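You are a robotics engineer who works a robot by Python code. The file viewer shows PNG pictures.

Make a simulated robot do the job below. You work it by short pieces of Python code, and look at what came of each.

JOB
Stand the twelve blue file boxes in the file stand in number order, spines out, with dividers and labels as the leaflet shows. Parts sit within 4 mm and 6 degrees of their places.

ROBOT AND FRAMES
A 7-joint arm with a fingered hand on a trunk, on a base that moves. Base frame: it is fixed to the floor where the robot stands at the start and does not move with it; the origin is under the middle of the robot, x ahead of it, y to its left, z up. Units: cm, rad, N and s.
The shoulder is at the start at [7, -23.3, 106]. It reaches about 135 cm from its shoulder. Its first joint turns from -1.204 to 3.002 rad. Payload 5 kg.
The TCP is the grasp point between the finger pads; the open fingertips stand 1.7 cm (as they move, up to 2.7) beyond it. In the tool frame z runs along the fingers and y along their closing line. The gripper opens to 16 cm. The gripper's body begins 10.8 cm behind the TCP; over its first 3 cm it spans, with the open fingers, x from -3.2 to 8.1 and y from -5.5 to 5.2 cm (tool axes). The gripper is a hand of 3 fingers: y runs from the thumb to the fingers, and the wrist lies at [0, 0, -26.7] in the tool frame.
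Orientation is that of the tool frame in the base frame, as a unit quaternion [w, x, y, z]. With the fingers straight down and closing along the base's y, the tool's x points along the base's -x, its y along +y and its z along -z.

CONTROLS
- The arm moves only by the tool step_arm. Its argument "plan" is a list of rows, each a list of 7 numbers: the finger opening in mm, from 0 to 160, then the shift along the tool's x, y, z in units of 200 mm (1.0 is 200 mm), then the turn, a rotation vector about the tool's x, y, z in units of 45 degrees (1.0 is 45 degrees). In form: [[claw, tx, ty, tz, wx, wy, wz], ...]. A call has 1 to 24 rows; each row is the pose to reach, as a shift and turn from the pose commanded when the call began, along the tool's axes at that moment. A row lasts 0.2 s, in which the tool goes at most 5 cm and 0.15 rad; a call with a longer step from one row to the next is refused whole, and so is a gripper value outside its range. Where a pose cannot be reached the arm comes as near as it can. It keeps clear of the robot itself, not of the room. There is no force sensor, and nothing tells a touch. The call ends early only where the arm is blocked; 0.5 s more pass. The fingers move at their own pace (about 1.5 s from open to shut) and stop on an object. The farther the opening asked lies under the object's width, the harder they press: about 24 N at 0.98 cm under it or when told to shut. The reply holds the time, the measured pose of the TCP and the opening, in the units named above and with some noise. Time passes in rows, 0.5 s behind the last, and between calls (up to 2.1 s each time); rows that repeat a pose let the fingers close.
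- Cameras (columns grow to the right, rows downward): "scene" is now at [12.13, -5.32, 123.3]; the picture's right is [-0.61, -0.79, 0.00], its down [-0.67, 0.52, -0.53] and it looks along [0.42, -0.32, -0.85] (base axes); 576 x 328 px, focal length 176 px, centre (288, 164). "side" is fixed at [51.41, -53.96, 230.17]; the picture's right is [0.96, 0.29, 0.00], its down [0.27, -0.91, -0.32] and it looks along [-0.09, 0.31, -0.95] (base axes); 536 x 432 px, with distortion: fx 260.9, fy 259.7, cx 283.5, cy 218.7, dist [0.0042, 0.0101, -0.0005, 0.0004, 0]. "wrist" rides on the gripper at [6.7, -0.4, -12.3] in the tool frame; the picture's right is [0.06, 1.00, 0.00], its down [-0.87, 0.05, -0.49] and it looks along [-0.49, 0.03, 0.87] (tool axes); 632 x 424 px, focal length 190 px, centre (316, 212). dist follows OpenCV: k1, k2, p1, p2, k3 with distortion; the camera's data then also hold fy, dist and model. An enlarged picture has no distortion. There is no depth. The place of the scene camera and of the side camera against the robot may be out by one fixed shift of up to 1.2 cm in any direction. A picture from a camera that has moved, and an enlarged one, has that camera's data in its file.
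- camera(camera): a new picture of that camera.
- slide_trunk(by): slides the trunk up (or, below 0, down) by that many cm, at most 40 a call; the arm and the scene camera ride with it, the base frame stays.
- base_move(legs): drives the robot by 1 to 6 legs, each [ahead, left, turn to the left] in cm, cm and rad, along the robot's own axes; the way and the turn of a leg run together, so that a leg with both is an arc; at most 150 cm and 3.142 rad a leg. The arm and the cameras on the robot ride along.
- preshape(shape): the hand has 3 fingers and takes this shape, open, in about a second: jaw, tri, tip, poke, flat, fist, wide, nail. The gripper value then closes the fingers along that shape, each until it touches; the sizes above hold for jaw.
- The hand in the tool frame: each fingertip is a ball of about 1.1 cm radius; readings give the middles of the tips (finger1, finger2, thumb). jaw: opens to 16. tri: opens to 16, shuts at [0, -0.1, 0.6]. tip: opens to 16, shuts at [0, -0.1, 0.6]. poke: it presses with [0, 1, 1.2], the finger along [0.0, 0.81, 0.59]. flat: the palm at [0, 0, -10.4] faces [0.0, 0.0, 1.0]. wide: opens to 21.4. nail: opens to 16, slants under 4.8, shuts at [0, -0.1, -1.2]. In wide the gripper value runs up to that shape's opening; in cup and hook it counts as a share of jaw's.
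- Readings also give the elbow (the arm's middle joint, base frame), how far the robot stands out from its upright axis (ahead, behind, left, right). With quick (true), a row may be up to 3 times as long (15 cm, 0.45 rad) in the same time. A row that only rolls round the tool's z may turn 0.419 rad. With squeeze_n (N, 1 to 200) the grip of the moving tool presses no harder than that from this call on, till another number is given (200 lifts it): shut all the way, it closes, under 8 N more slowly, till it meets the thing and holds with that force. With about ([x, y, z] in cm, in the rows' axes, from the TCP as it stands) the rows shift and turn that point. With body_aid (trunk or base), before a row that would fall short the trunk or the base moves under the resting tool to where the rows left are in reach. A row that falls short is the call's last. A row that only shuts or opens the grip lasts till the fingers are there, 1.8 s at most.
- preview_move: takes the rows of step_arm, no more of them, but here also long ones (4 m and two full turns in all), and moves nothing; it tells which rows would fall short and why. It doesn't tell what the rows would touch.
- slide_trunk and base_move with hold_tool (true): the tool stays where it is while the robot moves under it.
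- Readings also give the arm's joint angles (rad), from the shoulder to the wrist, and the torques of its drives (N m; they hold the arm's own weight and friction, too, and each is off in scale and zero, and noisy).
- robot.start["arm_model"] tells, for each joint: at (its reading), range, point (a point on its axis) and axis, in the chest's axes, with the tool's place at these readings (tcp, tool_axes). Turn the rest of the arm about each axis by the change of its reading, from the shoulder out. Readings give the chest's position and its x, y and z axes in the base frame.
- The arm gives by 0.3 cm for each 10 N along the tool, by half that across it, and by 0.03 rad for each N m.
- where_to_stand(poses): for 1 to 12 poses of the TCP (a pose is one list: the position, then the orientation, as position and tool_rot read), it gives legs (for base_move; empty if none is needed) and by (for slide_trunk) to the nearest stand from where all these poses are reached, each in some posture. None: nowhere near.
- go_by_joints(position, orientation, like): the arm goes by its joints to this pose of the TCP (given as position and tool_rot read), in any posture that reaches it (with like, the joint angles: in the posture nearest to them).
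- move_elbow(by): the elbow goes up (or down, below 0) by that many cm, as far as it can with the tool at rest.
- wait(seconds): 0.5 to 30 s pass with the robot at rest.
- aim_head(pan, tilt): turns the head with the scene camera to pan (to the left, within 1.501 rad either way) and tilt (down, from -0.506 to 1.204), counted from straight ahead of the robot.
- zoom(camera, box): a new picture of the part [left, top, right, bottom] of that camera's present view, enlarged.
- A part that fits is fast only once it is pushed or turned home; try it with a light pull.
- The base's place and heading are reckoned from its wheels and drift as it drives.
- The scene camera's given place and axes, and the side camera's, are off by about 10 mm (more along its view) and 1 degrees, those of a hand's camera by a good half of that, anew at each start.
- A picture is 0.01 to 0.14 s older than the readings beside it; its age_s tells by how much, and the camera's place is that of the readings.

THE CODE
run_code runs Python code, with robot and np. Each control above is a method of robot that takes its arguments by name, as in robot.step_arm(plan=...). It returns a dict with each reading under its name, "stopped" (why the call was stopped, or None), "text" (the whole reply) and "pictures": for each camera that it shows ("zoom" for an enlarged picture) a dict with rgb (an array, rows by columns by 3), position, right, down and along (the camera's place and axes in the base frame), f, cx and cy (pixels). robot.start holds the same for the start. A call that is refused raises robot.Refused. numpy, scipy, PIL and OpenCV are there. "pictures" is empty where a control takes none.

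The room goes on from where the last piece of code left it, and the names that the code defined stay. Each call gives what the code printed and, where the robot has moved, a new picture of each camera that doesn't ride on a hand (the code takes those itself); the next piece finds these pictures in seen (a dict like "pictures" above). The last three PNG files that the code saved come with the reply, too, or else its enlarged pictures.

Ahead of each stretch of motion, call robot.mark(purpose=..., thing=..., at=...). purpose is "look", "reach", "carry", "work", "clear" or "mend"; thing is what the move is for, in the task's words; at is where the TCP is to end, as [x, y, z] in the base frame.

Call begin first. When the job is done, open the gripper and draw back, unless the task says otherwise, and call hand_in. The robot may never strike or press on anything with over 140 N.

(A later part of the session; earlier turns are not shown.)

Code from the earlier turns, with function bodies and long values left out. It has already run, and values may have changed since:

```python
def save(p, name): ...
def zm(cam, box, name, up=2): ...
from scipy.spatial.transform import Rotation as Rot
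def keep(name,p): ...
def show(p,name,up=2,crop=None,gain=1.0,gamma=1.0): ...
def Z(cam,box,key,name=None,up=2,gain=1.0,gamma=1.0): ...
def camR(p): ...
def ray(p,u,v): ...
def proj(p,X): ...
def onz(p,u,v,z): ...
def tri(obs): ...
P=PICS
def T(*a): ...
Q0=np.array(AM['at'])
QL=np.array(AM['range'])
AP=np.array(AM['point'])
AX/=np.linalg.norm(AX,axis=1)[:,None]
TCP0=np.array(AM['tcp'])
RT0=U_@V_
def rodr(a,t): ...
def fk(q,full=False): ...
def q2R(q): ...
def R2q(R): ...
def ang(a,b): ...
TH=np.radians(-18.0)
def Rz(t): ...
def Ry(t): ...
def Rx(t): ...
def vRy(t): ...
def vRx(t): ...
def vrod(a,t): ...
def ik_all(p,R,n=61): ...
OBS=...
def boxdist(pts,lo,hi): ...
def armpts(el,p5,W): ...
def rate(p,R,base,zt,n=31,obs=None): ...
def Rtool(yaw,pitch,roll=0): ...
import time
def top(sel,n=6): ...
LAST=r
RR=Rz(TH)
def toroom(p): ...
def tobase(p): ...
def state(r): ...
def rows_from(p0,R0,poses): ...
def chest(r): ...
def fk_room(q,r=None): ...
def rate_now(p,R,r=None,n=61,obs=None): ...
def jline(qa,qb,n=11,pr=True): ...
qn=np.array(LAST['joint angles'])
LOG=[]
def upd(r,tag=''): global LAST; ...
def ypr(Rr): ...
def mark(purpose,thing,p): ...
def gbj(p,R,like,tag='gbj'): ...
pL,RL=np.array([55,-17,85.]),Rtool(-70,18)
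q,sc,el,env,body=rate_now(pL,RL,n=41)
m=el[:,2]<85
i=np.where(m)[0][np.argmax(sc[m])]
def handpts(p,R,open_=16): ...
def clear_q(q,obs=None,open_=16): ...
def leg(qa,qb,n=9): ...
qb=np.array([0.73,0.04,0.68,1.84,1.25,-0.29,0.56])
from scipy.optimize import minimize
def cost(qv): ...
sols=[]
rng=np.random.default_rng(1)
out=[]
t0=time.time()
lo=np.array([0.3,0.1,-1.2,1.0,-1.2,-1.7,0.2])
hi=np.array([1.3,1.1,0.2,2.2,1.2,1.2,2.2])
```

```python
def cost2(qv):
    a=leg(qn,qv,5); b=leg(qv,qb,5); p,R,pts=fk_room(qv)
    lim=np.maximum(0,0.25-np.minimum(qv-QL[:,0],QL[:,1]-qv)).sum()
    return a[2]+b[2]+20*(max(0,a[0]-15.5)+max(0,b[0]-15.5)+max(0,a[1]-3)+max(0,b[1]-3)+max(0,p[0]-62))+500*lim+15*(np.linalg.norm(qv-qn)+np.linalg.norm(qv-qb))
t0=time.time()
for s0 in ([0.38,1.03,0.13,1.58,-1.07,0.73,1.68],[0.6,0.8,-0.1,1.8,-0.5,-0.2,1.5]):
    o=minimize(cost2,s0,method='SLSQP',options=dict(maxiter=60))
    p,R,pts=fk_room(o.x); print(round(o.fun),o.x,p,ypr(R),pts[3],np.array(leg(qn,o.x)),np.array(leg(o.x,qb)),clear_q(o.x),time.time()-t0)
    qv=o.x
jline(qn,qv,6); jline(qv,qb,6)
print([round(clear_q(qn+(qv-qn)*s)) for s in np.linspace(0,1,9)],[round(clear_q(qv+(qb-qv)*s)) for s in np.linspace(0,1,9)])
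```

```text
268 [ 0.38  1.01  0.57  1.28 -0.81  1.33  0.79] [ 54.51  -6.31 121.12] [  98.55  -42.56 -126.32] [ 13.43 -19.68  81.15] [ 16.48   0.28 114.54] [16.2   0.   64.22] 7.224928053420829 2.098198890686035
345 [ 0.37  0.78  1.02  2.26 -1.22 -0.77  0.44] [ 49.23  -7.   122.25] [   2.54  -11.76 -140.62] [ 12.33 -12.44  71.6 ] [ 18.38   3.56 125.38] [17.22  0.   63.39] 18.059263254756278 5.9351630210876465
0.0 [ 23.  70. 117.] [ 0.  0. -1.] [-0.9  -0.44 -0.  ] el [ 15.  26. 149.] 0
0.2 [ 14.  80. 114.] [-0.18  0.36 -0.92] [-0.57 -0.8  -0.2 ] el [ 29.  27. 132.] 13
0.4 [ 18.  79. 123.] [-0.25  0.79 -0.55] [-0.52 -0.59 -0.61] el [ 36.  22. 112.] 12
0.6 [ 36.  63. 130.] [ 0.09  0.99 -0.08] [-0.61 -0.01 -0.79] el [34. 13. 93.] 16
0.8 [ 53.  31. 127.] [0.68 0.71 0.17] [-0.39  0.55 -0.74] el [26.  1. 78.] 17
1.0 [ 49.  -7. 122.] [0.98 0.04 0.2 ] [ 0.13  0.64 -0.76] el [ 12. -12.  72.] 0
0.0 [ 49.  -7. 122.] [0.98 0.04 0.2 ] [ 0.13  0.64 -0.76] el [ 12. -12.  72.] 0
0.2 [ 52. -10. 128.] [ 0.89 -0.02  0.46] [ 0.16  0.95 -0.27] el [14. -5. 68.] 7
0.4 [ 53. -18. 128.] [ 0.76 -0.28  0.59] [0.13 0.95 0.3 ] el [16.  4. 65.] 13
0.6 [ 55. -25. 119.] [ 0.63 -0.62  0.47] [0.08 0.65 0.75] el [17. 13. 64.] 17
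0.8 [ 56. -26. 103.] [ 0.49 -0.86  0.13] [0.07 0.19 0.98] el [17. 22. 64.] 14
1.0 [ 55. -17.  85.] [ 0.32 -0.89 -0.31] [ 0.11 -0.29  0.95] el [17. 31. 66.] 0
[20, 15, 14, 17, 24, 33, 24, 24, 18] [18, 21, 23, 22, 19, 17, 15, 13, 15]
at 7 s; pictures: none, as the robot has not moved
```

```python
def cost3(qv):
    a=leg(qn,qv,7); p,R,pts=fk_room(qv)
    lim=np.maximum(0,0.3-np.minimum(qv-QL[:,0],QL[:,1]-qv)).sum()
    return 20*(max(0,a[0]-16)**2+max(0,a[1]-3)**2)+500*lim+60*Rot.from_matrix(R.T@Rtool(0,15)).magnitude()+0.04*np.sum((p-[52,28,104])**2)+0.1*max(0,pts[3][2]-78)**2
for s0 in ([0.38,1.03,0.13,1.58,-1.07,0.73,1.68],[0.6,0.8,-0.1,1.8,-0.5,-0.2,1.5]):
    o=minimize(cost3,s0,method='SLSQP',options=dict(maxiter=100))
    p,R,pts=fk_room(o.x); print(round(o.fun),o.x,p,ypr(R),pts[3],np.array(leg(qn,o.x)),clear_q(o.x))
    qv=o.x
jline(qn,qv,6); print([round(clear_q(qn+(qv-qn)*s)) for s in np.linspace(0,1,9)])
```

```text
56 [ 0.38  0.88  0.49  1.91 -1.03 -0.25  2.7 ] [ 64.37  18.02 107.53] [41.02  3.16 -5.36] [ 13.71 -14.64  75.13] [13.72  0.   97.91] 15.863872364605196
30 [ 0.54  0.64  0.44  2.21 -1.17 -1.14  2.7 ] [ 59.78  17.59 110.01] [  7.45   3.58 -13.79] [18.27 -1.89 70.06] [ 16.97   0.   107.78] 24.127912615249546
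0.0 [ 23.  70. 117.] [ 0.  0. -1.] [-0.9  -0.44 -0.  ] el [ 15.  26. 149.] 0
0.2 [ 18.  80. 110.] [-0.07  0.31 -0.95] [-0.89 -0.45 -0.09] el [ 28.  28. 134.] 13
0.4 [ 19.  85. 115.] [-0.1   0.73 -0.68] [-0.98 -0.17 -0.04] el [ 35.  25. 115.] 15
0.6 [ 34.  77. 121.] [ 0.16  0.95 -0.28] [-0.91  0.25  0.33] el [35. 19. 96.] 14
0.8 [ 53.  54. 119.] [ 0.67  0.74 -0.04] [-0.46  0.45  0.77] el [29. 10. 80.] 16
1.0 [ 60.  18. 110.] [ 0.99  0.13 -0.06] [0.03 0.24 0.97] el [18. -2. 70.] 0
[20, 13, 8, 7, 11, 22, 25, 20, 24]
at 7 s; pictures: none, as the robot has not moved
```

```python
X,e=T(('S1',110,171,1),('D0',411,77,1)); print(toroom(X),e)
for z in (100,105,110): print(toroom(onz(P['D0'],395,104,z)),toroom(onz(P['D0'],330,70,z)))
def jac(q):
    p,R,pts,axs=fk(q,True); J=np.vstack([np.cross(axs,p-pts).T,axs.T]); return p,R,J
def simulate(q,poses,r=None,kmid=0.0,sub=3):
    o,Rc=chest(r or LAST); q=np.array(q,float); out=[]
    for g,p,R in poses:
        pc=Rc.T@(tobase(p)-o); Rr=Rc.T@RR@R
        for it in range(sub*2):
            p_,R_,J=jac(q); e=np.r_[(pc-p_)/30,Rot.from_matrix(Rr@R_.T).as_rotvec()]; J[:3]/=30
            free=np.ones(7)
            for k in range(3):
                Jf=J*free; dq=Jf.T@np.linalg.solve(Jf@Jf.T+1e-4*np.eye(6),e)
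                if kmid:
                    mid=QL.mean(1); hw=(QL[:,1]-QL[:,0])/2; gq=-kmid*((q-mid)/hw)**3*free
                    dq+=gq-Jf.T@np.linalg.solve(Jf@Jf.T+1e-4*np.eye(6),Jf@gq)
                bad=((q+dq<QL[:,0])|(q+dq>QL[:,1]))&(free>0)
                if not bad.any(): break
                free[bad]=0
            q=np.clip(q+dq,QL[:,0],QL[:,1])
        p_,R_=fk(q); out.append((q.copy(),np.linalg.norm(pc-p_)))
    return out
from scipy.spatial.transform import Slerp
from scipy.interpolate import PchipInterpolator, CubicSpline
def path(way,ds=4.0,dr=0.125,ease=True,nmin=1):
    """way: list of (opening mm, p, R) in the room frame, first is the present pose; smooth rows through them"""
    Ps=np.array([w[1] for w in way],float); Rs=Rot.from_matrix(np.array([w[2] for w in way])); G=np.array([w[0] for w in way],float)
    seg=np.maximum(np.linalg.norm(np.diff(Ps,axis=0),axis=1)/ds,(Rs[:-1].inv()*Rs[1:]).magnitude()/dr); seg=np.maximum(seg,1e-3)
    s=np.r_[0,np.cumsum(seg)]; fp=PchipInterpolator(s,Ps); sl=Slerp(s,Rs)
    sd=np.linspace(0,s[-1],400); pd=fp(sd); rd=sl(np.clip(sd,0,s[-1]))
    c=np.r_[0,np.cumsum(np.maximum(np.linalg.norm(np.diff(pd,axis=0),axis=1)/ds,(rd[:-1].inv()*rd[1:]).magnitude()/dr)+1e-9)]
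    e0,e1=(ease if isinstance(ease,tuple) else (ease,ease))
    n=max(nmin,int(np.ceil(c[-1]+0.5*e0+0.8*e1))); w=np.ones(n)
    if n>=3:
        if e0: w[0]=0.5
        if e1: w[-1]=0.4; w[-2]=0.8
    u=np.cumsum(w)/w.sum()*c[-1]; ss=np.clip(np.interp(u,c,sd),0,s[-1])
    return [(float(np.interp(x,s,G)),fp(x),sl([x]).as_matrix()[0]) for x in ss]
qv=np.array([0.38,0.88,0.49,1.91,-1.03,-0.25,2.7]); pv_,Rv_,_=fk_room(qv)
ps=path([(160,pv_,Rv_),(40,[60,-10,92],Rtool(-50,18)),(40,[57,-30,79],Rtool(-70,12))])
for km in (0,0.05):
    print(km,len(ps))
    for q,e in simulate(qv,ps,kmid=km)[::3]: print(q,round(e,2),fk_room(q)[2][3].round(0),round(clear_q(q,open_=6)))
```

```text
[ 58.2  111.2  104.26] [8.19, 8.19]
[ 53.85 101.94 100.  ] [  6.39 102.65 100.  ]
[ 54.3   96.66 105.  ] [  8.67  97.35 105.  ]
[ 54.75  91.39 110.  ] [ 10.94  92.05 110.  ]
0 21
[ 0.36  0.87  0.5   1.94 -1.02 -0.32  2.72] 0.0 [ 13. -15.  75.] 16
[ 0.29  0.84  0.52  2.09 -0.94 -0.73  2.84] 0.0 [ 11. -15.  72.] 16
[ 0.25  0.81  0.48  2.15 -0.81 -1.13  2.86] 0.0 [ 10. -14.  71.] 16
[ 0.11  1.01  0.3   2.14 -0.38 -1.46  2.86] 0.0 [  7. -22.  78.] 8
[ 0.1   1.15  0.13  2.05 -0.18 -1.74  2.98] 0.0 [  8. -26.  84.] 5
[-0.06  1.36 -0.02  1.93  0.23 -1.82  2.97] 0.0 [  7. -30.  94.] 3
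[-0.24  1.44 -0.07  1.8   0.47 -1.81  3.  ] 0.0 [  6. -31.  98.] 5
0.05 21
[ 0.36  0.88  0.5   1.94 -1.01 -0.32  2.73] 0.0 [ 13. -15.  75.] 15
[ 0.3   0.83  0.52  2.08 -0.96 -0.73  2.83] 0.0 [ 11. -14.  72.] 16
[ 0.33  0.67  0.54  2.15 -0.86 -1.17  2.71] 0.0 [11. -7. 66.] 17
[ 0.09  1.02  0.23  2.14  0.1  -1.46  2.47] 0.0 [  7. -22.  78.] 8
[ 0.12  1.33 -0.13  2.04  0.41 -1.74  2.67] 0.0 [  9. -28.  93.] 3
[ 0.12  1.46 -0.33  1.92  0.56 -1.84  2.8 ] 0.0 [  8. -30.  99.] 6
[ 0.06  1.5  -0.46  1.78  0.71 -1.83  2.86] 0.0 [  8. -30. 101.] 7
at 7 s; pictures: none, as the robot has not moved
```

```python
X,e=T(('S1',110,171,1),('D0',395,104,1)); print(toroom(X),e)
for qv in (np.array([0.38,0.88,0.49,1.91,-1.03,-0.25,2.7]),np.array([0.54,0.64,0.44,2.21,-1.17,-1.14,2.7])):
  for tp,tR in (([55,-17,85],Rtool(-70,18)),([57,-30,80],Rtool(-70,12))):
    q,sc,el,env,body=rate_now(tp,tR,n=41)
    r=[(leg(qv,q[i])[0],leg(qv,q[i])[1],sc[i],q[i]) for i in range(len(q)) if q[i][2]>0.5 and sc[i]>0.1 and q[i][5]>-1.2]
    r.sort(key=lambda a:a[0])
    for x in r[:2]: print(np.array(x[:3]),x[3])
# stand <-> rack
for tp,tR in (([62,70,108],Rtool(20,10)),([65,51,108],Rtool(20,10)),([65,30,108],Rtool(20,10))):
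    qa,sa,*_=rate_now(tp,tR,n=41); q,sc,el,env,body=rate_now([58,-32,82],Rtool(-70,10),n=41)
    r=[(leg(qa[j],q[i],5)[0],sa[j],sc[i],qa[j],q[i]) for i in range(0,len(q),2) for j in range(0,len(qa),2) if sc[i]>0.2 and sa[j]>0.2 and q[i][2]>0.3 and q[i][5]>-1.2]
    r.sort(key=lambda a:a[0]); print(tp)
    for x in r[:2]: print(np.array(x[:3]),x[3],x[4])
```

```text
[ 55.75  95.3  104.14] [2.11, 2.11]
[29.01  0.    0.15] [ 0.69  0.09  0.62  1.83  1.32 -0.33  0.59]
[29.72  0.    0.22] [ 0.73  0.04  0.68  1.84  1.25 -0.29  0.56]
[24.52  0.    0.15] [ 0.42  0.4   0.51  1.65  1.32 -0.56  0.98]
[25.16  0.    0.22] [ 0.46  0.34  0.58  1.66  1.25 -0.5   0.94]
[22.46  0.    0.15] [ 0.69  0.09  0.62  1.83  1.32 -0.33  0.59]
[23.2   0.    0.22] [ 0.73  0.04  0.68  1.84  1.25 -0.29  0.56]
[18.43  0.    0.15] [ 0.42  0.4   0.51  1.65  1.32 -0.56  0.98]
[19.06  0.    0.22] [ 0.46  0.34  0.58  1.66  1.25 -0.5   0.94]
[62, 70, 108]
[18.01  0.35  0.29] [ 0.9   0.13 -0.51  1.79  0.81 -1.25  1.33] [ 0.49  0.34  0.63  1.64  1.17 -0.46  0.95]
[19.45  0.45  0.29] [ 0.93  0.24 -0.59  1.8   0.66 -1.3   1.59] [ 0.49  0.34  0.63  1.64  1.17 -0.46  0.95]
[65, 51, 108]
[14.32  0.2   0.29] [ 0.74  0.02  0.04  1.98  0.29 -1.31  1.29] [ 0.49  0.34  0.63  1.64  1.17 -0.46  0.95]
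[14.73  0.2   0.42] [ 0.74  0.02  0.04  1.98  0.29 -1.31  1.29] [ 0.59  0.23  0.77  1.66  1.03 -0.36  0.86]
[65, 30, 108]
[40.3   0.33  0.29] [-0.62  1.87  0.68  2.08 -0.37 -0.72 -2.67] [ 0.49  0.34  0.63  1.64  1.17 -0.46  0.95]
[41.06  0.43  0.29] [-0.39  2.03  0.32  2.09 -0.22 -0.7  -2.56] [ 0.49  0.34  0.63  1.64  1.17 -0.46  0.95]
at 7 s; pictures: none, as the robot has not moved
```

```python
OBS.pop('leaflet'); OBS['ledge']=([5,95,98],[58,125,108]); OBS['leaf1']=([8,99,105],[56,125,120]); OBS['leaf2']=([8,104,118],[56,125,150])
qb=np.array([0.46,0.34,0.58,1.66,1.25,-0.5,0.94])
def cost3(qv):
    a=leg(qn,qv,7); b=leg(qv,qb,7); p,R,pts=fk_room(qv)
    lim=np.maximum(0,0.3-np.minimum(qv-QL[:,0],QL[:,1]-qv)).sum()
    return 20*(max(0,a[0]-17)**2+max(0,a[1]-3)**2+max(0,b[0]-17)**2)+500*lim+60*Rot.from_matrix(R.T@Rtool(0,10)).magnitude()+0.04*np.sum((p-[58,20,108])**2)
o=minimize(cost3,[0.54,0.64,0.44,2.21,-1.17,-1.14,2.7],method='SLSQP',options=dict(maxiter=100)); qv=o.x
p,R,pts=fk_room(qv); print(round(o.fun),qv,p,ypr(R),pts[3],np.array(leg(qn,qv)),np.array(leg(qv,qb)))
jline(qn,qv,6); jline(qv,qb,6)
c1=[round(clear_q(qn+(qv-qn)*s)) for s in np.linspace(0,1,13)]; c2=[round(clear_q(qv+(qb-qv)*s)) for s in np.linspace(0,1,13)]; print(c1,c2)
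```

```text
15 [ 0.46  0.59  0.6   2.21 -1.17 -1.11  2.7 ] [ 59.42  10.4  106.76] [ 3.89  4.78 -7.75] [14.92 -1.69 66.68] [ 18.49   0.   119.23] [17.57  0.   65.98]
0.0 [ 23.  70. 117.] [ 0.  0. -1.] [-0.9  -0.44 -0.  ] el [ 15.  26. 149.] 0
0.2 [ 16.  81. 111.] [-0.09  0.33 -0.94] [-0.88 -0.48 -0.08] el [ 28.  28. 133.] 14
0.4 [ 17.  85. 116.] [-0.15  0.75 -0.64] [-0.98 -0.2  -0.  ] el [ 35.  26. 114.] 16
0.6 [ 34.  76. 123.] [ 0.13  0.97 -0.21] [-0.9   0.2   0.39] el [35. 20. 94.] 14
0.8 [ 55.  50. 118.] [ 0.68  0.73 -0.  ] [-0.41  0.38  0.83] el [28. 10. 77.] 18
1.0 [ 59.  10. 107.] [ 0.99  0.07 -0.08] [0.07 0.14 0.99] el [15. -2. 67.] 0
0.0 [ 59.  10. 107.] [ 0.99  0.07 -0.08] [0.07 0.14 0.99] el [15. -2. 67.] 0
0.2 [ 65.   7. 111.] [1.   0.05 0.06] [-0.06 -0.02  1.  ] el [15.  1. 65.] 8
0.4 [ 69.  -2. 112.] [ 0.97 -0.13  0.18] [-0.2  -0.12  0.97] el [14.  3. 64.] 15
0.6 [ 70. -14. 107.] [ 0.88 -0.43  0.18] [-0.26 -0.13  0.96] el [14.  6. 63.] 18
0.8 [ 66. -25.  95.] [ 0.68 -0.74  0.03] [-0.17 -0.12  0.98] el [13.  8. 62.] 13
1.0 [ 57. -30.  80.] [ 0.33 -0.92 -0.21] [ 0.07 -0.19  0.98] el [12. 11. 61.] 0
[17, 11, 7, 7, 5, 7, 13, 18, 24, 23, 20, 23, 23] [23, 22, 21, 21, 20, 19, 16, 13, 12, 8, 6, 9, 6]
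at 7 s; pictures: none, as the robot has not moved
```

```python
def cur():
    p,R=state(LAST); return toroom(p),RR.T@R
CMD={'p':toroom(LAST['position']),'R':RR.T@q2R([0,-0.073,0.9973,0]),'g':160}
def preview(ps):
    rows=rows_from(CMD['p'],CMD['R'],ps)
    return robot.preview_move(plan=rows[:24])['text']
p0,R0=cur()
for tp,tR in (([33,52,116],R0),([33,52,116],Rx(np.radians(25))@R0),([35,52,116],Rx(np.radians(50))@R0)):
    ps=path([(160,p0,R0),(40,tp,tR)]); print(len(ps),preview(ps).split('\n')[0]); s=simulate(qn,ps); print(s[-1],fk_room(s[-1][0])[2][3])
```

```text
7 every row is in reach
(array([ 2.58,  0.46, -2.15,  1.69, -1.47,  0.86,  1.  ]), np.float64(2.2539441496237913e-14)) [ 15.73  11.38 148.81]
7 every row is in reach
(array([ 2.45,  0.81, -1.87,  1.88, -1.23,  0.67,  1.25]), np.float64(1.9131948672901813e-14)) [ 21.1   -4.25 137.09]
9 every row is in reach
(array([ 2.27,  1.09, -1.74,  2.01, -0.87,  0.51,  1.33]), np.float64(2.3024216127992717e-14)) [ 21.54 -14.91 124.52]
at 7 s; pictures: scene, side
```

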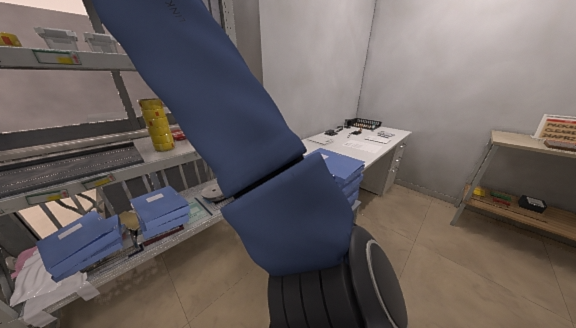

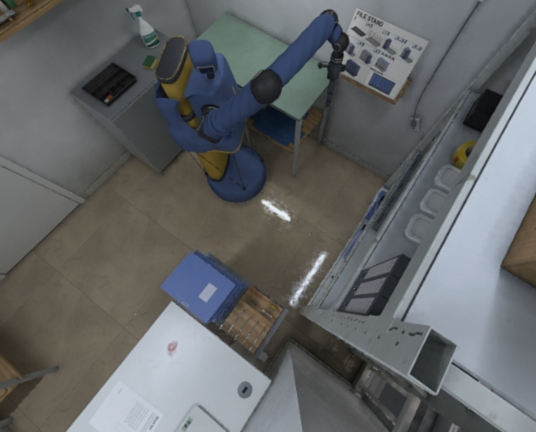

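```python
def run(ps,tag='',start=None,**kw):
    """ps: rows as room poses; start: the pose that stands for the present command (default: CMD)"""
    p0,R0=start if start is not None else (CMD['p'],CMD['R'])
    for i in range(0,len(ps),24):
        ch=ps[i:i+24]
        r=robot.step_arm(plan=rows_from(p0,R0,ch),**kw); upd(r,tag)
        p0,R0=ch[-1][1],ch[-1][2]; CMD.update(p=np.array(p0,float),R=R0,g=ch[-1][0])
        if r['stopped'] or 'short' in r['text'] or 'block' in r['text']:
            print('!!',r['text']); pp,RRr=cur(); CMD.update(p=pp,R=RRr); return False
    return True
def go(way,tag='',ds=4.0,dr=0.125,ease=True,hold=0,check=True,**kw):
    ps=path([(CMD['g'],CMD['p'],CMD['R'])]+[(g,np.array(p,float),R) for g,p,R in way],ds,dr,ease)
    ps+= [ps[-1]]*hold
    if check:
        t=preview(ps)
        if 'every row' not in t: print('PREVIEW',t); return False
    return run(ps,tag,**kw)
_gbj=gbj
def gbj(p,R,like,tag='gbj'):
    r=_gbj(p,R,like,tag); CMD.update(p=np.array(p,float),R=R); return r
p0,R0=cur(); CMD.update(p=p0,R=R0)
mark('reach','divider',[57,-30,80])
go([(40,[35,52,116],Rx(np.radians(50))@R0)],'tilt')
print(LAST['text'])
```

```text
tilt t 9.6 stop None room [ 34.93  51.96 116.32] ypr [  89.85   39.84 -116.51] open 4.0 q [ 2.39  1.07 -1.87  2.03 -0.8   0.52  1.37] el [ 20. -15. 127.] zc 106.01
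time_s: 9.6
position: [49.28, 38.62, 116.32]
tool_rot: [0.161, -0.066, 0.903, 0.392]
opening: 4.0
shape: jaw
fingertips: [[1.53, 2.95, 0.61], [-1.55, 2.94, 0.58], [-0.01, -3.09, 0.36]]
joint angles: [2.391, 1.073, -1.873, 2.03, -0.803, 0.52, 1.37]
joint torques: [22.83, -26.36, 12.34, -8.42, 2.36, -0.49, -0.14]
elbow: [14.57, -20.28, 127.06]
joints allow a turn about the tool's z of: [1.571, -4.363]
trunk travel left (down, up): [-45.0, 49.0]
robot x, y, heading: [-23.95, 45.79, 0.146]
stands out: [74.1, 28.0, 28.0, 80.7]
chest position: [-23.56, 45.03, 106.01]
chest axes: [[0.9893, 0.146, -0.0032], [-0.1459, 0.9893, 0.0049], [0.0039, -0.0044, 1.0]]
head pan, tilt: [-1.25, 0.452]
at 10 s; pictures: scene, side
```

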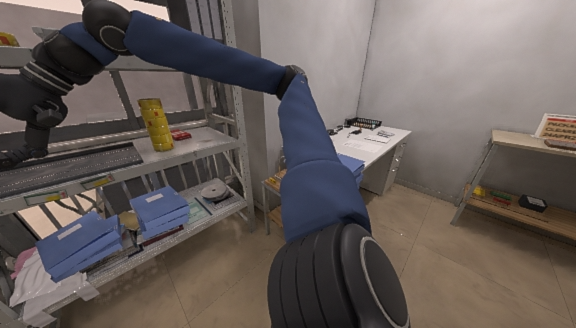

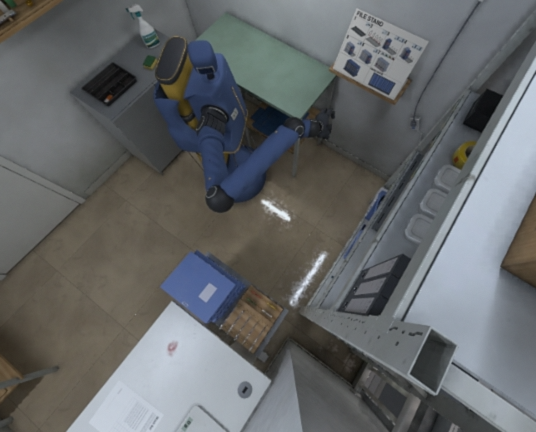

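```python
def wr(key=None,name=None,up=2,gamma=0.8):
    p=robot.camera(camera='wrist')['pictures']['wrist']
    if key: P[key]=p
    if name: show(p,name,up,gamma=gamma)
    return p
wr('W1')
qn=np.array(LAST['joint angles'])
def cost3(qv):
    a=leg(qn,qv,7); b=leg(qv,qb,7); p,R,pts=fk_room(qv)
    lim=np.maximum(0,0.3-np.minimum(qv-QL[:,0],QL[:,1]-qv)).sum()
    return 20*(max(0,a[0]-17)**2+max(0,a[1]-3)**2+max(0,b[0]-16)**2)+500*lim+60*Rot.from_matrix(R.T@Rtool(0,10)).magnitude()+0.04*np.sum((p-[56,20,108])**2)
best=None
for s0 in ([0.54,0.64,0.44,2.21,-1.17,-1.14,2.7],[0.7,0.3,0.3,2.1,-0.3,-1.2,1.6]):
    o=minimize(cost3,s0,method='SLSQP',options=dict(maxiter=100)); qv=o.x
    p,R,pts=fk_room(qv); print(round(o.fun),qv,p,ypr(R),pts[3],np.array(leg(qn,qv)),np.array(leg(qv,qb)))
    if best is None or o.fun<best.fun: best=o
qv=best.x
jline(qn,qv,6); jline(qv,qb,6)
c1=[round(clear_q(qn+(qv-qn)*s,open_=4)) for s in np.linspace(0,1,13)]; c2=[round(clear_q(qv+(qb-qv)*s,open_=4)) for s in np.linspace(0,1,13)]; print(c1,c2)
```

```text
8 [ 0.3   0.67  0.42  2.21 -0.66 -1.22  2.61] [ 60.81  12.32 101.06] [-1.46  8.04 -0.23] [10.09 -7.13 65.58] [17.08  0.   88.9 ] [16.15  0.   61.78]
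2579774 [ -901.8    264.38   -95.07  -410.58 -1804.69 -1647.64     2.05] [  0.51  21.9  106.83] [140.04  27.04 109.19] [ -4.55  -1.16 156.66] [103.86  93.56 796.05] [118.71  52.54 780.16]
0.0 [ 34.  52. 117.] [ 0.01  0.77 -0.64] [-0.89 -0.28 -0.35] el [ 20. -16. 127.] 0
0.2 [ 34.  63. 119.] [ 0.1   0.89 -0.44] [-0.95 -0.05 -0.3 ] el [ 28.  -9. 120.] 12
0.4 [ 36.  67. 124.] [ 0.22  0.96 -0.14] [-0.97  0.22 -0.02] el [ 32.  -4. 107.] 17
0.6 [ 45.  61. 126.] [0.5  0.86 0.11] [-0.79  0.4   0.46] el [31. -2. 92.] 17
0.8 [ 57.  42. 119.] [0.85 0.52 0.12] [-0.33  0.33  0.88] el [24. -3. 77.] 16
1.0 [ 61.  12. 101.] [ 0.99 -0.03 -0.14] [0.14 0.   0.99] el [10. -7. 66.] 0
0.0 [ 61.  12. 101.] [ 0.99 -0.03 -0.14] [0.14 0.   0.99] el [10. -7. 66.] 0
0.2 [ 66.   7. 105.] [ 1.   -0.07 -0.02] [ 0.01 -0.12  0.99] el [11. -4. 64.] 8
0.4 [ 69.  -3. 106.] [ 0.97 -0.24  0.08] [-0.13 -0.17  0.98] el [11. -0. 63.] 14
0.6 [ 69. -15. 102.] [ 0.86 -0.5   0.09] [-0.2  -0.17  0.97] el [12.  3. 62.] 16
0.8 [ 65. -25.  92.] [ 0.65 -0.76 -0.02] [-0.14 -0.14  0.98] el [12.  7. 61.] 12
1.0 [ 57. -30.  80.] [ 0.33 -0.92 -0.21] [ 0.07 -0.2   0.98] el [12. 11. 61.] 0
[38, 36, 32, 30, 29, 29, 30, 29, 28, 24, 24, 23, 19] [19, 18, 17, 16, 15, 15, 13, 12, 10, 10, 12, 14, 12]
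at 10 s; pictures: none, as the robot has not moved
```

```python
p,R,_=fk_room(qv)
mark('reach','divider',[57,-30,80])
gbj(p,R,qv,'via')
wr('W2','a.png')
print(LAST['text'])
```

```text
Traceback (most recent call last):
  File "code31", line 4, in <module>
    gbj(p,R,qv,'via')
    ~~~^^^^^^^^^^^^^^
  File "code29", line 21, in gbj
    r=_gbj(p,R,like,tag); CMD.update(p=np.array(p,float),R=R); return r
  File "code20", line 14, in gbj
    return upd(robot.go_by_joints(position=[float(x) for x in tobase(p)],orientation=R2q(RR@R),like=[float(x) for x in like]),tag)
               ~~~~~~~~~~~~~~~~~~^^^^^^^^^^^^^^^^^^^^^^^^^^^^^^^^^^^^^^^^^^^^^^^^^^^^^^^^^^^^^^^^^^^^^^^^^^^^^^^^^^^^^^^^^^^^
Refused: it found no way there; nothing moved
at 10 s; pictures: scene, side
```

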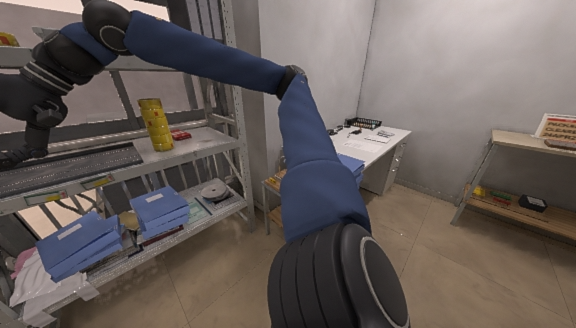

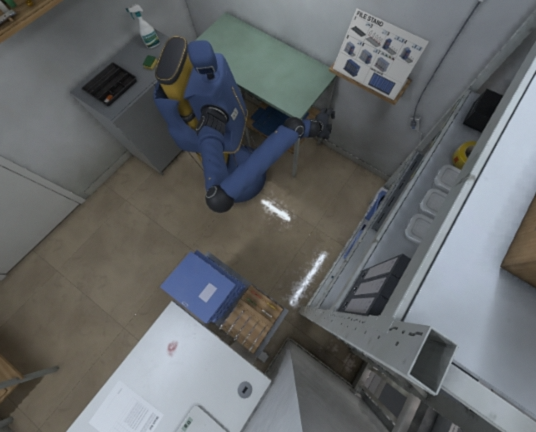

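```python
import math
KK=[np.array([[0,-a[2],a[1]],[a[2],0,-a[0]],[-a[1],a[0],0]]) for a in AX]; KK2=[k@k for k in KK]; I3=np.eye(3)
def fkf(q):
    R=I3; t=np.zeros(3); pts=np.empty((7,3)); axs=np.empty((7,3))
    for i in range(7):
        pts[i]=R@AP[i]+t; axs[i]=R@AX[i]; d=q[i]-Q0[i]
        R=R@(I3+math.sin(d)*KK[i]+(1-math.cos(d))*KK2[i]); t=pts[i]-R@AP[i]
    return R@TCP0+t,R@RT0,pts,axs
def rv(R):
    v=np.array([R[2,1]-R[1,2],R[0,2]-R[2,0],R[1,0]-R[0,1]])/2; s=np.linalg.norm(v); c=(R[0,0]+R[1,1]+R[2,2]-1)/2
    return v*(math.atan2(s,c)/s) if s>1e-9 else v
CTL={'m':0.3,'k':0.25,'w':np.ones(7)}
def simf(q,poses,oc=None,its=2):
    o,Rc=oc or chest(LAST); q=np.array(q,float); Qs=[];Es=[];PT=[]; M=Rc.T@RR; oo=Rc.T@o
    for g,p,R in poses:
        pc=M@p-oo; Rr=M@R
        for it in range(its):
            p_,R_,pts,axs=fkf(q); d=p_-pts
            J=np.empty((6,7)); J[0]=(axs[:,1]*d[:,2]-axs[:,2]*d[:,1])/30;J[1]=(axs[:,2]*d[:,0]-axs[:,0]*d[:,2])/30;J[2]=(axs[:,0]*d[:,1]-axs[:,1]*d[:,0])/30;J[3:]=axs.T
            e=np.concatenate([(pc-p_)/30,rv(Rr@R_.T)])
            gq=CTL['k']*(np.maximum(0,QL[:,0]+CTL['m']-q)-np.maximum(0,q-QL[:,1]+CTL['m']))
            Jw=J*CTL['w']; dq=gq+Jw.T@np.linalg.solve(Jw@J.T+1e-4*np.eye(6),e-J@gq)
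            q=np.clip(q+dq,QL[:,0],QL[:,1])
        Qs.append(q); Es.append(np.linalg.norm(e)); PT.append(pts)
    PT=np.array(PT)
    return np.array(Qs),np.array(Es),PT,(PT@Rc.T+o)@RR
OB=lambda obs:(np.array([b[0] for b in obs.values()],float),np.array([b[1] for b in obs.values()],float),list(obs))
def clearance(A,rad,obs):
    lo,hi,names=OB(obs); d=np.linalg.norm(np.maximum(np.maximum(lo-A[...,None,:],A[...,None,:]-hi),0),axis=-1)-np.asarray(rad)[...,None]
    i=np.unravel_index(np.argmin(d),d.shape); return d.min(),names[i[-1]],i[:-1]
HL=np.array([[0,2.5,0],[0,-2.5,0],[0,3.5,-6],[0,-3.5,-6],[0,0,-13.5],[6.7,0,-12.3],[0,0,-20],[0,0,-26.7]]); HR=np.array([2,2,2,2,5.5,2.5,4.5,5.5])
def armclear(PTc,PTr,poses,obs,held=None):
    t=np.linspace(0,1,6)[None,:,None]
    f=lambda PT:np.concatenate([PT[:,1:2]+(PT[:,3:4]-PT[:,1:2])*t[:,2:],PT[:,3:4]+(PT[:,4:5]-PT[:,3:4])*t[:,1:],PT[:,5:6]],1)
    ar=np.r_[[7.]*4,[6.]*5,5.5]
    Ac=f(PTc); body=(np.minimum(boxdist(Ac,[-18,-13,-200],[14,13,8]),boxdist(Ac,[-5,-8,0],[18,8,35]))-ar).min()
    ca=clearance(f(PTr),np.broadcast_to(ar,Ac.shape[:2]),obs)
    pp=np.array([x[1] for x in poses]); Rs=np.array([x[2] for x in poses])
    hl,hr=(HL,HR) if held is None else (np.vstack([HL,held]),np.r_[HR,np.zeros(len(held))])
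    H=pp[:,None]+np.einsum('nij,kj->nki',Rs,hl); ch=clearance(H,np.broadcast_to(hr,H.shape[:2]),obs)
    return body,ca,ch
def report(ps,q=None,obs=None,held=None,every=0,oc=None):
    Qs,Es,PTc,PTr=simf(LAST['joint angles'] if q is None else q,ps,oc); marg=np.minimum(Qs-QL[:,0],QL[:,1]-Qs)
    body,ca,ch=armclear(PTc,PTr,ps,obs or OBS,held)
    print('rows',len(ps),'q_end',Qs[-1],'minmarg',marg.min(0),'err',round(Es.max(),3),'body',round(body,1),'arm',round(ca[0],1),ca[1],'hand',round(ch[0],1),ch[1],[int(i) for i in ch[2]])
    if every:
        for i in range(0,len(ps),every): print('   ',ps[i][1].round(0),ypr(ps[i][2]).round(0),Qs[i],PTr[i,3].round(0))
    return Qs[-1]
def optvia(start,q0,end,vias,qdes=None,obs=None,held=None,wq=12,iters=14,pop=24,clear=5,seed=0,oc=None,sig=(7,0.3),wrot=None,post=None):
    """shape the free waypoints 'vias' between start and the list 'end' so that the posture stays good"""
    rng=np.random.default_rng(seed); n=len(vias); obs=obs or OBS
    def build(x):
        return [(v[0],np.array(v[1],float)+x[6*i:6*i+3],Rot.from_rotvec(x[6*i+3:6*i+6]).as_matrix()@v[2]) for i,v in enumerate(vias)]
    def cost(x):
        V=build(x); way=list(start)+V+list(end); ps=path(way,6,0.2,False)
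        Qs,Es,PTc,PTr=simf(q0,ps,oc); marg=np.minimum(Qs-QL[:,0],QL[:,1]-Qs).min(1)
        body,ca,ch=armclear(PTc,PTr,ps,obs,held)
        Pw=np.array([w[1] for w in way]); L=np.linalg.norm(np.diff(Pw,axis=0),axis=1).sum()/4+sum(np.linalg.norm(rv(a[2].T@b[2])) for a,b in zip(way[:-1],way[1:]))/0.125
        c=L*0.5+np.abs(np.diff(Qs,axis=0)).sum()*1.0+100*np.maximum(0,0.22-marg).max()+150*np.maximum(0,Es-0.03).sum()+3*max(0,4-body)+3*max(0,7-ca[0])+3*max(0,clear-ch[0])
        if qdes is not None: c+=wq*np.linalg.norm(Qs[-1]-qdes)
        if post is not None: c+=post(ps,Qs)
        return c
    mu=np.zeros(6*n); sg=np.tile([sig[0]]*3+[sig[1]]*3,n).astype(float); bx,bc=mu.copy(),cost(mu)
    for it in range(iters):
        X=mu+sg*rng.standard_normal((pop,6*n)); X[0]=bx; X[1]=mu; C=np.array([cost(x) for x in X]); o=np.argsort(C)[:max(4,pop//5)]
        if C[o[0]]<bc: bx,bc=X[o[0]].copy(),C[o[0]]
        sg=0.6*sg+0.4*np.sqrt(((X[o]-mu)**2).mean(0)); mu=X[o].mean(0)
    return build(bx),bc
st=(40,CMD['p'],CMD['R']); en=(40,np.array([57,-30,80.]),Rtool(-70,12)); t0=time.time()
V,c=optvia([st],LAST['joint angles'],[en],[(40,[48,45,108],Rtool(70,0,-50)),(40,[62,10,100],Rtool(-5,0,10))],qdes=np.array([0.68,0.17,0.88,1.68,0.98,-0.36,0.75]),iters=22,pop=36,sig=(9,0.45))
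print(c,time.time()-t0,[(v[1].round(0),ypr(v[2]).round(0)) for v in V]); ps=path([st]+V+[en]); report(ps,every=3)
```

```text
95.56723527020984 20.35335350036621 [(array([ 54.,  56., 105.]), array([127., -11., -80.])), (array([ 73.,  34., 101.]), array([ 20., -42., -47.]))]
rows 43 q_end [ 0.41  0.41  0.5   1.65  1.34 -0.57  0.98] minmarg [0.63 0.81 0.68 0.53 0.06 0.64 1.17] err 0.026 body 13.1 arm 6.4 mid hand 5.7 mid [28, 1]
    [ 36.  53. 115.] [  94.   38. -113.] [ 2.34  1.08 -1.88  1.99 -0.75  0.56  1.35] [ 21. -15. 126.]
    [ 43.  55. 111.] [110.  24. -97.] [ 2.06  1.06 -1.86  1.77 -0.44  0.82  1.38] [ 25. -13. 119.]
    [ 49.  56. 107.] [120.   6. -87.] [ 1.72  1.   -1.69  1.52 -0.11  1.12  1.56] [ 30.  -8. 110.]
    [ 54.  56. 105.] [127. -12. -80.] [ 1.32  0.86 -1.3   1.26  0.1   1.36  1.83] [32. -1. 97.]
    [ 59.  55. 104.] [108. -22. -80.] [ 1.12  0.9  -1.11  1.35  0.23  1.06  1.83] [29. -5. 91.]
    [ 65.  51. 103.] [ 87. -31. -76.] [ 0.95  0.93 -0.98  1.43  0.4   0.75  1.81] [26. -8. 87.]
    [ 69.  45. 102.] [ 64. -38. -67.] [ 0.81  0.94 -0.89  1.5   0.57  0.44  1.76] [24. -9. 83.]
    [ 72.  39. 102.] [ 38. -42. -55.] [ 0.7   0.91 -0.82  1.57  0.75  0.14  1.64] [22. -9. 80.]
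    [ 73.  31. 100.] [ 10. -41. -39.] [ 0.62  0.84 -0.73  1.62  0.97 -0.11  1.5 ] [20. -7. 76.]
    [72. 21. 97.] [-15. -34. -21.] [ 0.54  0.78 -0.62  1.66  1.2  -0.3   1.41] [18. -5. 72.]
    [70. 10. 94.] [-33. -25. -10.] [ 0.46  0.71 -0.44  1.68  1.34 -0.42  1.32] [16. -4. 69.]
    [68. -1. 90.] [-45. -14.  -5.] [ 0.39  0.62 -0.2   1.7   1.4  -0.49  1.23] [13. -2. 65.]
    [ 64. -12.  86.] [-55.  -4.  -1.] [ 0.36  0.53  0.06  1.7   1.4  -0.53  1.14] [11.  1. 62.]
    [ 60. -22.  83.] [-64.   5.  -0.] [ 0.37  0.46  0.31  1.68  1.38 -0.56  1.05] [10.  4. 61.]
    [ 57. -30.  80.] [-70.  12.   0.] [ 0.41  0.41  0.5   1.65  1.34 -0.57  0.98] [11.  6. 61.]
at 10 s; pictures: none, as the robot has not moved
```

```python
pa,Ra=np.array([63.4,-49.5,76.]),Rtool(-70,10)
q,sc,el,env,body=rate_now(pa,Ra,n=21)
cand=[q[i] for i in np.argsort(-q[:,4]) if q[i][5]>-0.9 and q[i][2]>0.2 and q[i][0]>0]
for e2,yw in ((80,20),(51,20),(27,-20)):
    print('---',e2)
    way=[(0,pa,Ra),(0,np.array([58,-32,84.]),Rtool(-66,10)),(0,np.array([60,0.5*e2-10,100.]),Rtool(-30+0.3*yw,10)),(0,np.array([66,e2-0.42*yw,106.]),Rtool(yw,10)),(0,np.array([89,e2,105.]),Rtool(yw,10))]
    ps=path(way)
    for qa in cand[1:12:2]:
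        print(qa,end=' -> '); report(ps,q=qa)
```

```text
--- 80
[ 0.48  0.53  0.76  1.25  0.88 -0.44  1.28] -> rows 40 q_end [ 1.17 -0.16  0.04  0.91  0.33 -0.64  1.31] minmarg [1.6  0.1  1.82 0.42 0.2  1.01 1.69] err 0.017 body 2.1 arm 13.2 stack hand -1.7 rack [0, 0]
[ 0.78  0.35  1.16  1.3   0.59 -0.16  0.88] -> rows 40 q_end [ 1.17 -0.16  0.04  0.91  0.33 -0.64  1.31] minmarg [1.8  0.05 1.42 0.41 0.23 1.01 1.7 ] err 0.017 body 1.5 arm 13.3 stack hand -1.7 rack [0, 0]
[ 1.04  0.28  1.48  1.33  0.29 -0.04  0.55] -> rows 40 q_end [ 1.17 -0.17  0.04  0.91  0.33 -0.64  1.3 ] minmarg [1.8  0.   1.1  0.38 0.25 1.02 1.7 ] err 0.419 body 1.2 arm 12.1 green hand -1.7 rack [0, 0]
[ 1.28  0.3   1.78  1.34  0.   -0.    0.24] -> rows 40 q_end [ 1.95 -0.4   2.47  0.93 -0.01 -0.19 -0.79] minmarg [0.54 0.   0.   0.21 0.94 1.4  2.19] err 1.393 body 0.7 arm 13.3 stack hand -1.7 rack [0, 0]
[ 1.51  0.38  2.06  1.33 -0.29 -0.04 -0.06] -> rows 40 q_end [ 1.95 -0.4   2.47  0.93 -0.01 -0.19 -0.79] minmarg [0.54 0.   0.   0.38 0.91 1.4  2.19] err 1.39 body 0.7 arm 13.2 stack hand -1.7 rack [0, 0]
[ 1.74  0.53  2.37  1.3  -0.59 -0.16 -0.39] -> rows 40 q_end [ 1.95 -0.4   2.47  0.93 -0.01 -0.19 -0.79] minmarg [0.54 0.   0.   0.39 0.84 1.4  2.19] err 1.39 body 0.7 arm 13.2 stack hand -1.7 rack [0, 0]
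--- 51
[ 0.48  0.53  0.76  1.25  0.88 -0.44  1.28] -> rows 33 q_end [ 1.09 -0.22  0.61  1.38  0.15 -0.93  0.82] minmarg [1.6  0.05 1.82 0.36 0.22 0.71 1.76] err 0.046 body 3.1 arm 13.2 stack hand -1.7 rack [0, 0]
[ 0.78  0.35  1.16  1.3   0.59 -0.16  0.88] -> rows 33 q_end [ 1.1  -0.24  0.64  1.38  0.16 -0.93  0.77] minmarg [1.87 0.02 1.42 0.35 0.36 0.71 2.15] err 0.034 body 3.0 arm 11.9 green hand -1.7 rack [0, 0]
[ 1.04  0.28  1.48  1.33  0.29 -0.04  0.55] -> rows 33 q_end [ 1.12 -0.26  0.67  1.38  0.18 -0.93  0.73] minmarg [1.85 0.   1.1  0.34 0.45 0.72 2.27] err 0.331 body 3.0 arm 11.6 green hand -1.7 rack [0, 0]
[ 1.28  0.3   1.78  1.34  0.   -0.    0.24] -> rows 33 q_end [ 2.11 -0.25  2.41  1.38  0.27 -0.59 -1.01] minmarg [0.57 0.   0.08 0.19 0.99 1.12 1.73] err 1.193 body 1.0 arm 13.2 stack hand -1.7 rack [0, 0]
[ 1.51  0.38  2.06  1.33 -0.29 -0.04 -0.06] -> rows 33 q_end [ 2.12 -0.24  2.42  1.38  0.27 -0.59 -1.02] minmarg [0.52 0.   0.   0.32 1.01 1.13 1.7 ] err 0.239 body 0.6 arm 13.2 stack hand -1.7 rack [0, 0]
[ 1.74  0.53  2.37  1.3  -0.59 -0.16 -0.39] -> rows 33 q_end [ 2.12 -0.24  2.42  1.38  0.27 -0.59 -1.02] minmarg [0.52 0.   0.   0.33 0.85 1.13 1.7 ] err 0.095 body 0.6 arm 13.2 stack hand -1.7 rack [0, 0]
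--- 27
[ 0.48  0.53  0.76  1.25  0.88 -0.44  1.28] -> rows 31 q_end [ 1.03 -0.    0.29  1.36  0.87 -0.61  0.79] minmarg [1.6  0.13 1.82 0.42 0.2  1.31 1.76] err 0.007 body 3.9 arm 13.2 stack hand -1.7 rack [0, 0]
[ 0.78  0.35  1.16  1.3   0.59 -0.16  0.88] -> rows 31 q_end [ 1.04 -0.02  0.32  1.36  0.86 -0.59  0.77] minmarg [1.92 0.07 1.42 0.41 0.26 1.4  2.15] err 0.008 body 3.3 arm 13.2 stack hand -1.7 rack [0, 0]
[ 1.04  0.28  1.48  1.33  0.29 -0.04  0.55] -> rows 31 q_end [ 1.05 -0.05  0.36  1.37  0.84 -0.57  0.74] minmarg [1.8  0.   1.1  0.39 0.34 1.43 2.27] err 0.34 body 3.0 arm 11.1 green hand -1.7 rack [0, 0]
[ 1.28  0.3   1.78  1.34  0.   -0.    0.24] -> rows 31 q_end [ 2.08 -0.25  2.39  1.42 -0.28 -0.18 -0.65] minmarg [0.67 0.   0.   0.17 1.06 1.53 2.35] err 1.936 body 1.7 arm 13.2 stack hand -1.7 rack [0, 0]
[ 1.51  0.38  2.06  1.33 -0.29 -0.04 -0.06] -> rows 31 q_end [ 2.08 -0.25  2.39  1.42 -0.28 -0.18 -0.65] minmarg [0.6  0.   0.   0.38 0.98 1.54 2.35] err 0.503 body 1.2 arm 13.2 stack hand -1.7 rack [0, 0]
[ 1.74  0.53  2.37  1.3  -0.59 -0.16 -0.39] -> rows 31 q_end [ 2.08 -0.25  2.39  1.42 -0.28 -0.18 -0.65] minmarg [0.6  0.   0.   0.39 0.84 1.51 2.35] err 0.504 body 1.1 arm 13.2 stack hand -1.7 rack [0, 0]
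at 10 s; pictures: none, as the robot has not moved
```

```python
def OC(bx,by,h,zt): return tobase([bx,by,zt]),Rz(np.radians(h)+TH)
def bestq(p,R,b,n=21,top=3):
    r=rate(np.array(p,float),R,(b[0],b[1],np.radians(b[2])),b[3],n)
    if r is None: return []
    q,sc,el,env,body=r; m=(el[:,2]<b[3]-5)&(q[:,1]<1.3)
    return [q[i] for i in np.where(m)[0][np.argsort(-sc[m])]][::2][:top]
def evalpath(way,b):
    ps=path(way,7,0.22,False); best=(-9,None)
    for qa in bestq(way[0][1],way[0][2],b):
        Qs,Es,PTc,PTr=simf(qa,ps,OC(*b)); marg=np.minimum(Qs-QL[:,0],QL[:,1]-Qs)
        body,ca,ch=armclear(PTc,PTr,ps,OBS); s=min(marg.min(),body/15,ca[0]/15)-5*max(0,Es.max()-0.03)
        if s>best[0]: best=(s,qa,Qs[-1],marg.min(0),body,ca[0])
    return best
A=np.array
def divway(e2,yw): return [(0,pa,Ra),(0,A([58,-32,84.]),Rtool(-66,10)),(0,A([62,0.5*e2-10,100.]),Rtool(-30+0.3*yw,10)),(0,A([68,e2-0.42*yw,106.]),Rtool(yw,10)),(0,A([89,e2,105.]),Rtool(yw,10))]
def boxway(z,e2): return [(0,A([24,-36,z]),Rtool(-90,0,-90)),(0,A([27,-28,z+8]),Rtool(-85,0,-85)),(0,A([52,5,100.]),Rtool(-40,0,-30)),(0,A([58,e2,109.]),Rtool(0,0,0)),(0,A([84,e2,108.]),Rtool(0,0,0))]
WAYS=[divway(80,20),divway(27,-20),boxway(85,58),boxway(60,29)]
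t0=time.time(); res=[]
for bx,by in ((-36.4,35.8),(-45,40),(-25,40),(-15,42),(-5,42)):
  for h in (-10,8,26):
    for zt in (106,121,136,151):
        b=(bx,by,h,zt); res.append((b,[evalpath(w,b)[0] for w in WAYS]))
res.sort(key=lambda a:-min(a[1]))
for b,s in res[:14]: print(b,np.array(s))
print('here'); 
for b,s in res:
    if b[0]==-36.4 and b[2]==26: print(b,np.array(s))
print(time.time()-t0)
```

```text
(-36.4, 35.8, 26, 136) [-0.14  0.1  -0.34 -0.18]
(-25, 40, 8, 136) [ 0.03  0.13 -0.47 -0.41]
(-25, 40, 26, 136) [ 0.08  0.16 -0.47 -0.09]
(-15, 42, 26, 136) [-0.47 -0.47 -0.47 -0.3 ]
(-15, 42, -10, 136) [ 0.03  0.11 -0.47 -0.49]
(-5, 42, -10, 136) [-0.5  -0.34 -0.47 -0.41]
(-25, 40, -10, 136) [-0.84  0.1  -0.47 -0.54]
(-15, 42, -10, 121) [-0.27 -0.17 -0.9  -0.57]
(-25, 40, 8, 106) [-0.56 -0.36 -0.9  -0.29]
(-25, 40, -10, 121) [-0.61 -0.18 -0.92 -0.54]
(-15, 42, 8, 121) [-0.43 -0.32 -0.47 -0.97]
(-5, 42, 8, 136) [-0.47 -0.47 -0.47 -0.97]
(-5, 42, -10, 121) [-0.96 -0.72 -1.07 -1.44]
(-25, 40, 26, 106) [-0.08  0.06 -0.46 -1.75]
here
(-36.4, 35.8, 26, 136) [-0.14  0.1  -0.34 -0.18]
(-36.4, 35.8, 26, 106) [ 0.07  0.12 -6.37  0.06]
(-36.4, 35.8, 26, 121) [ 0.09  0.2  -9.   -0.27]
(-36.4, 35.8, 26, 151) [-9.   -9.   -0.47 -3.21]
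10.159960985183716
at 10 s; pictures: none, as the robot has not moved
```

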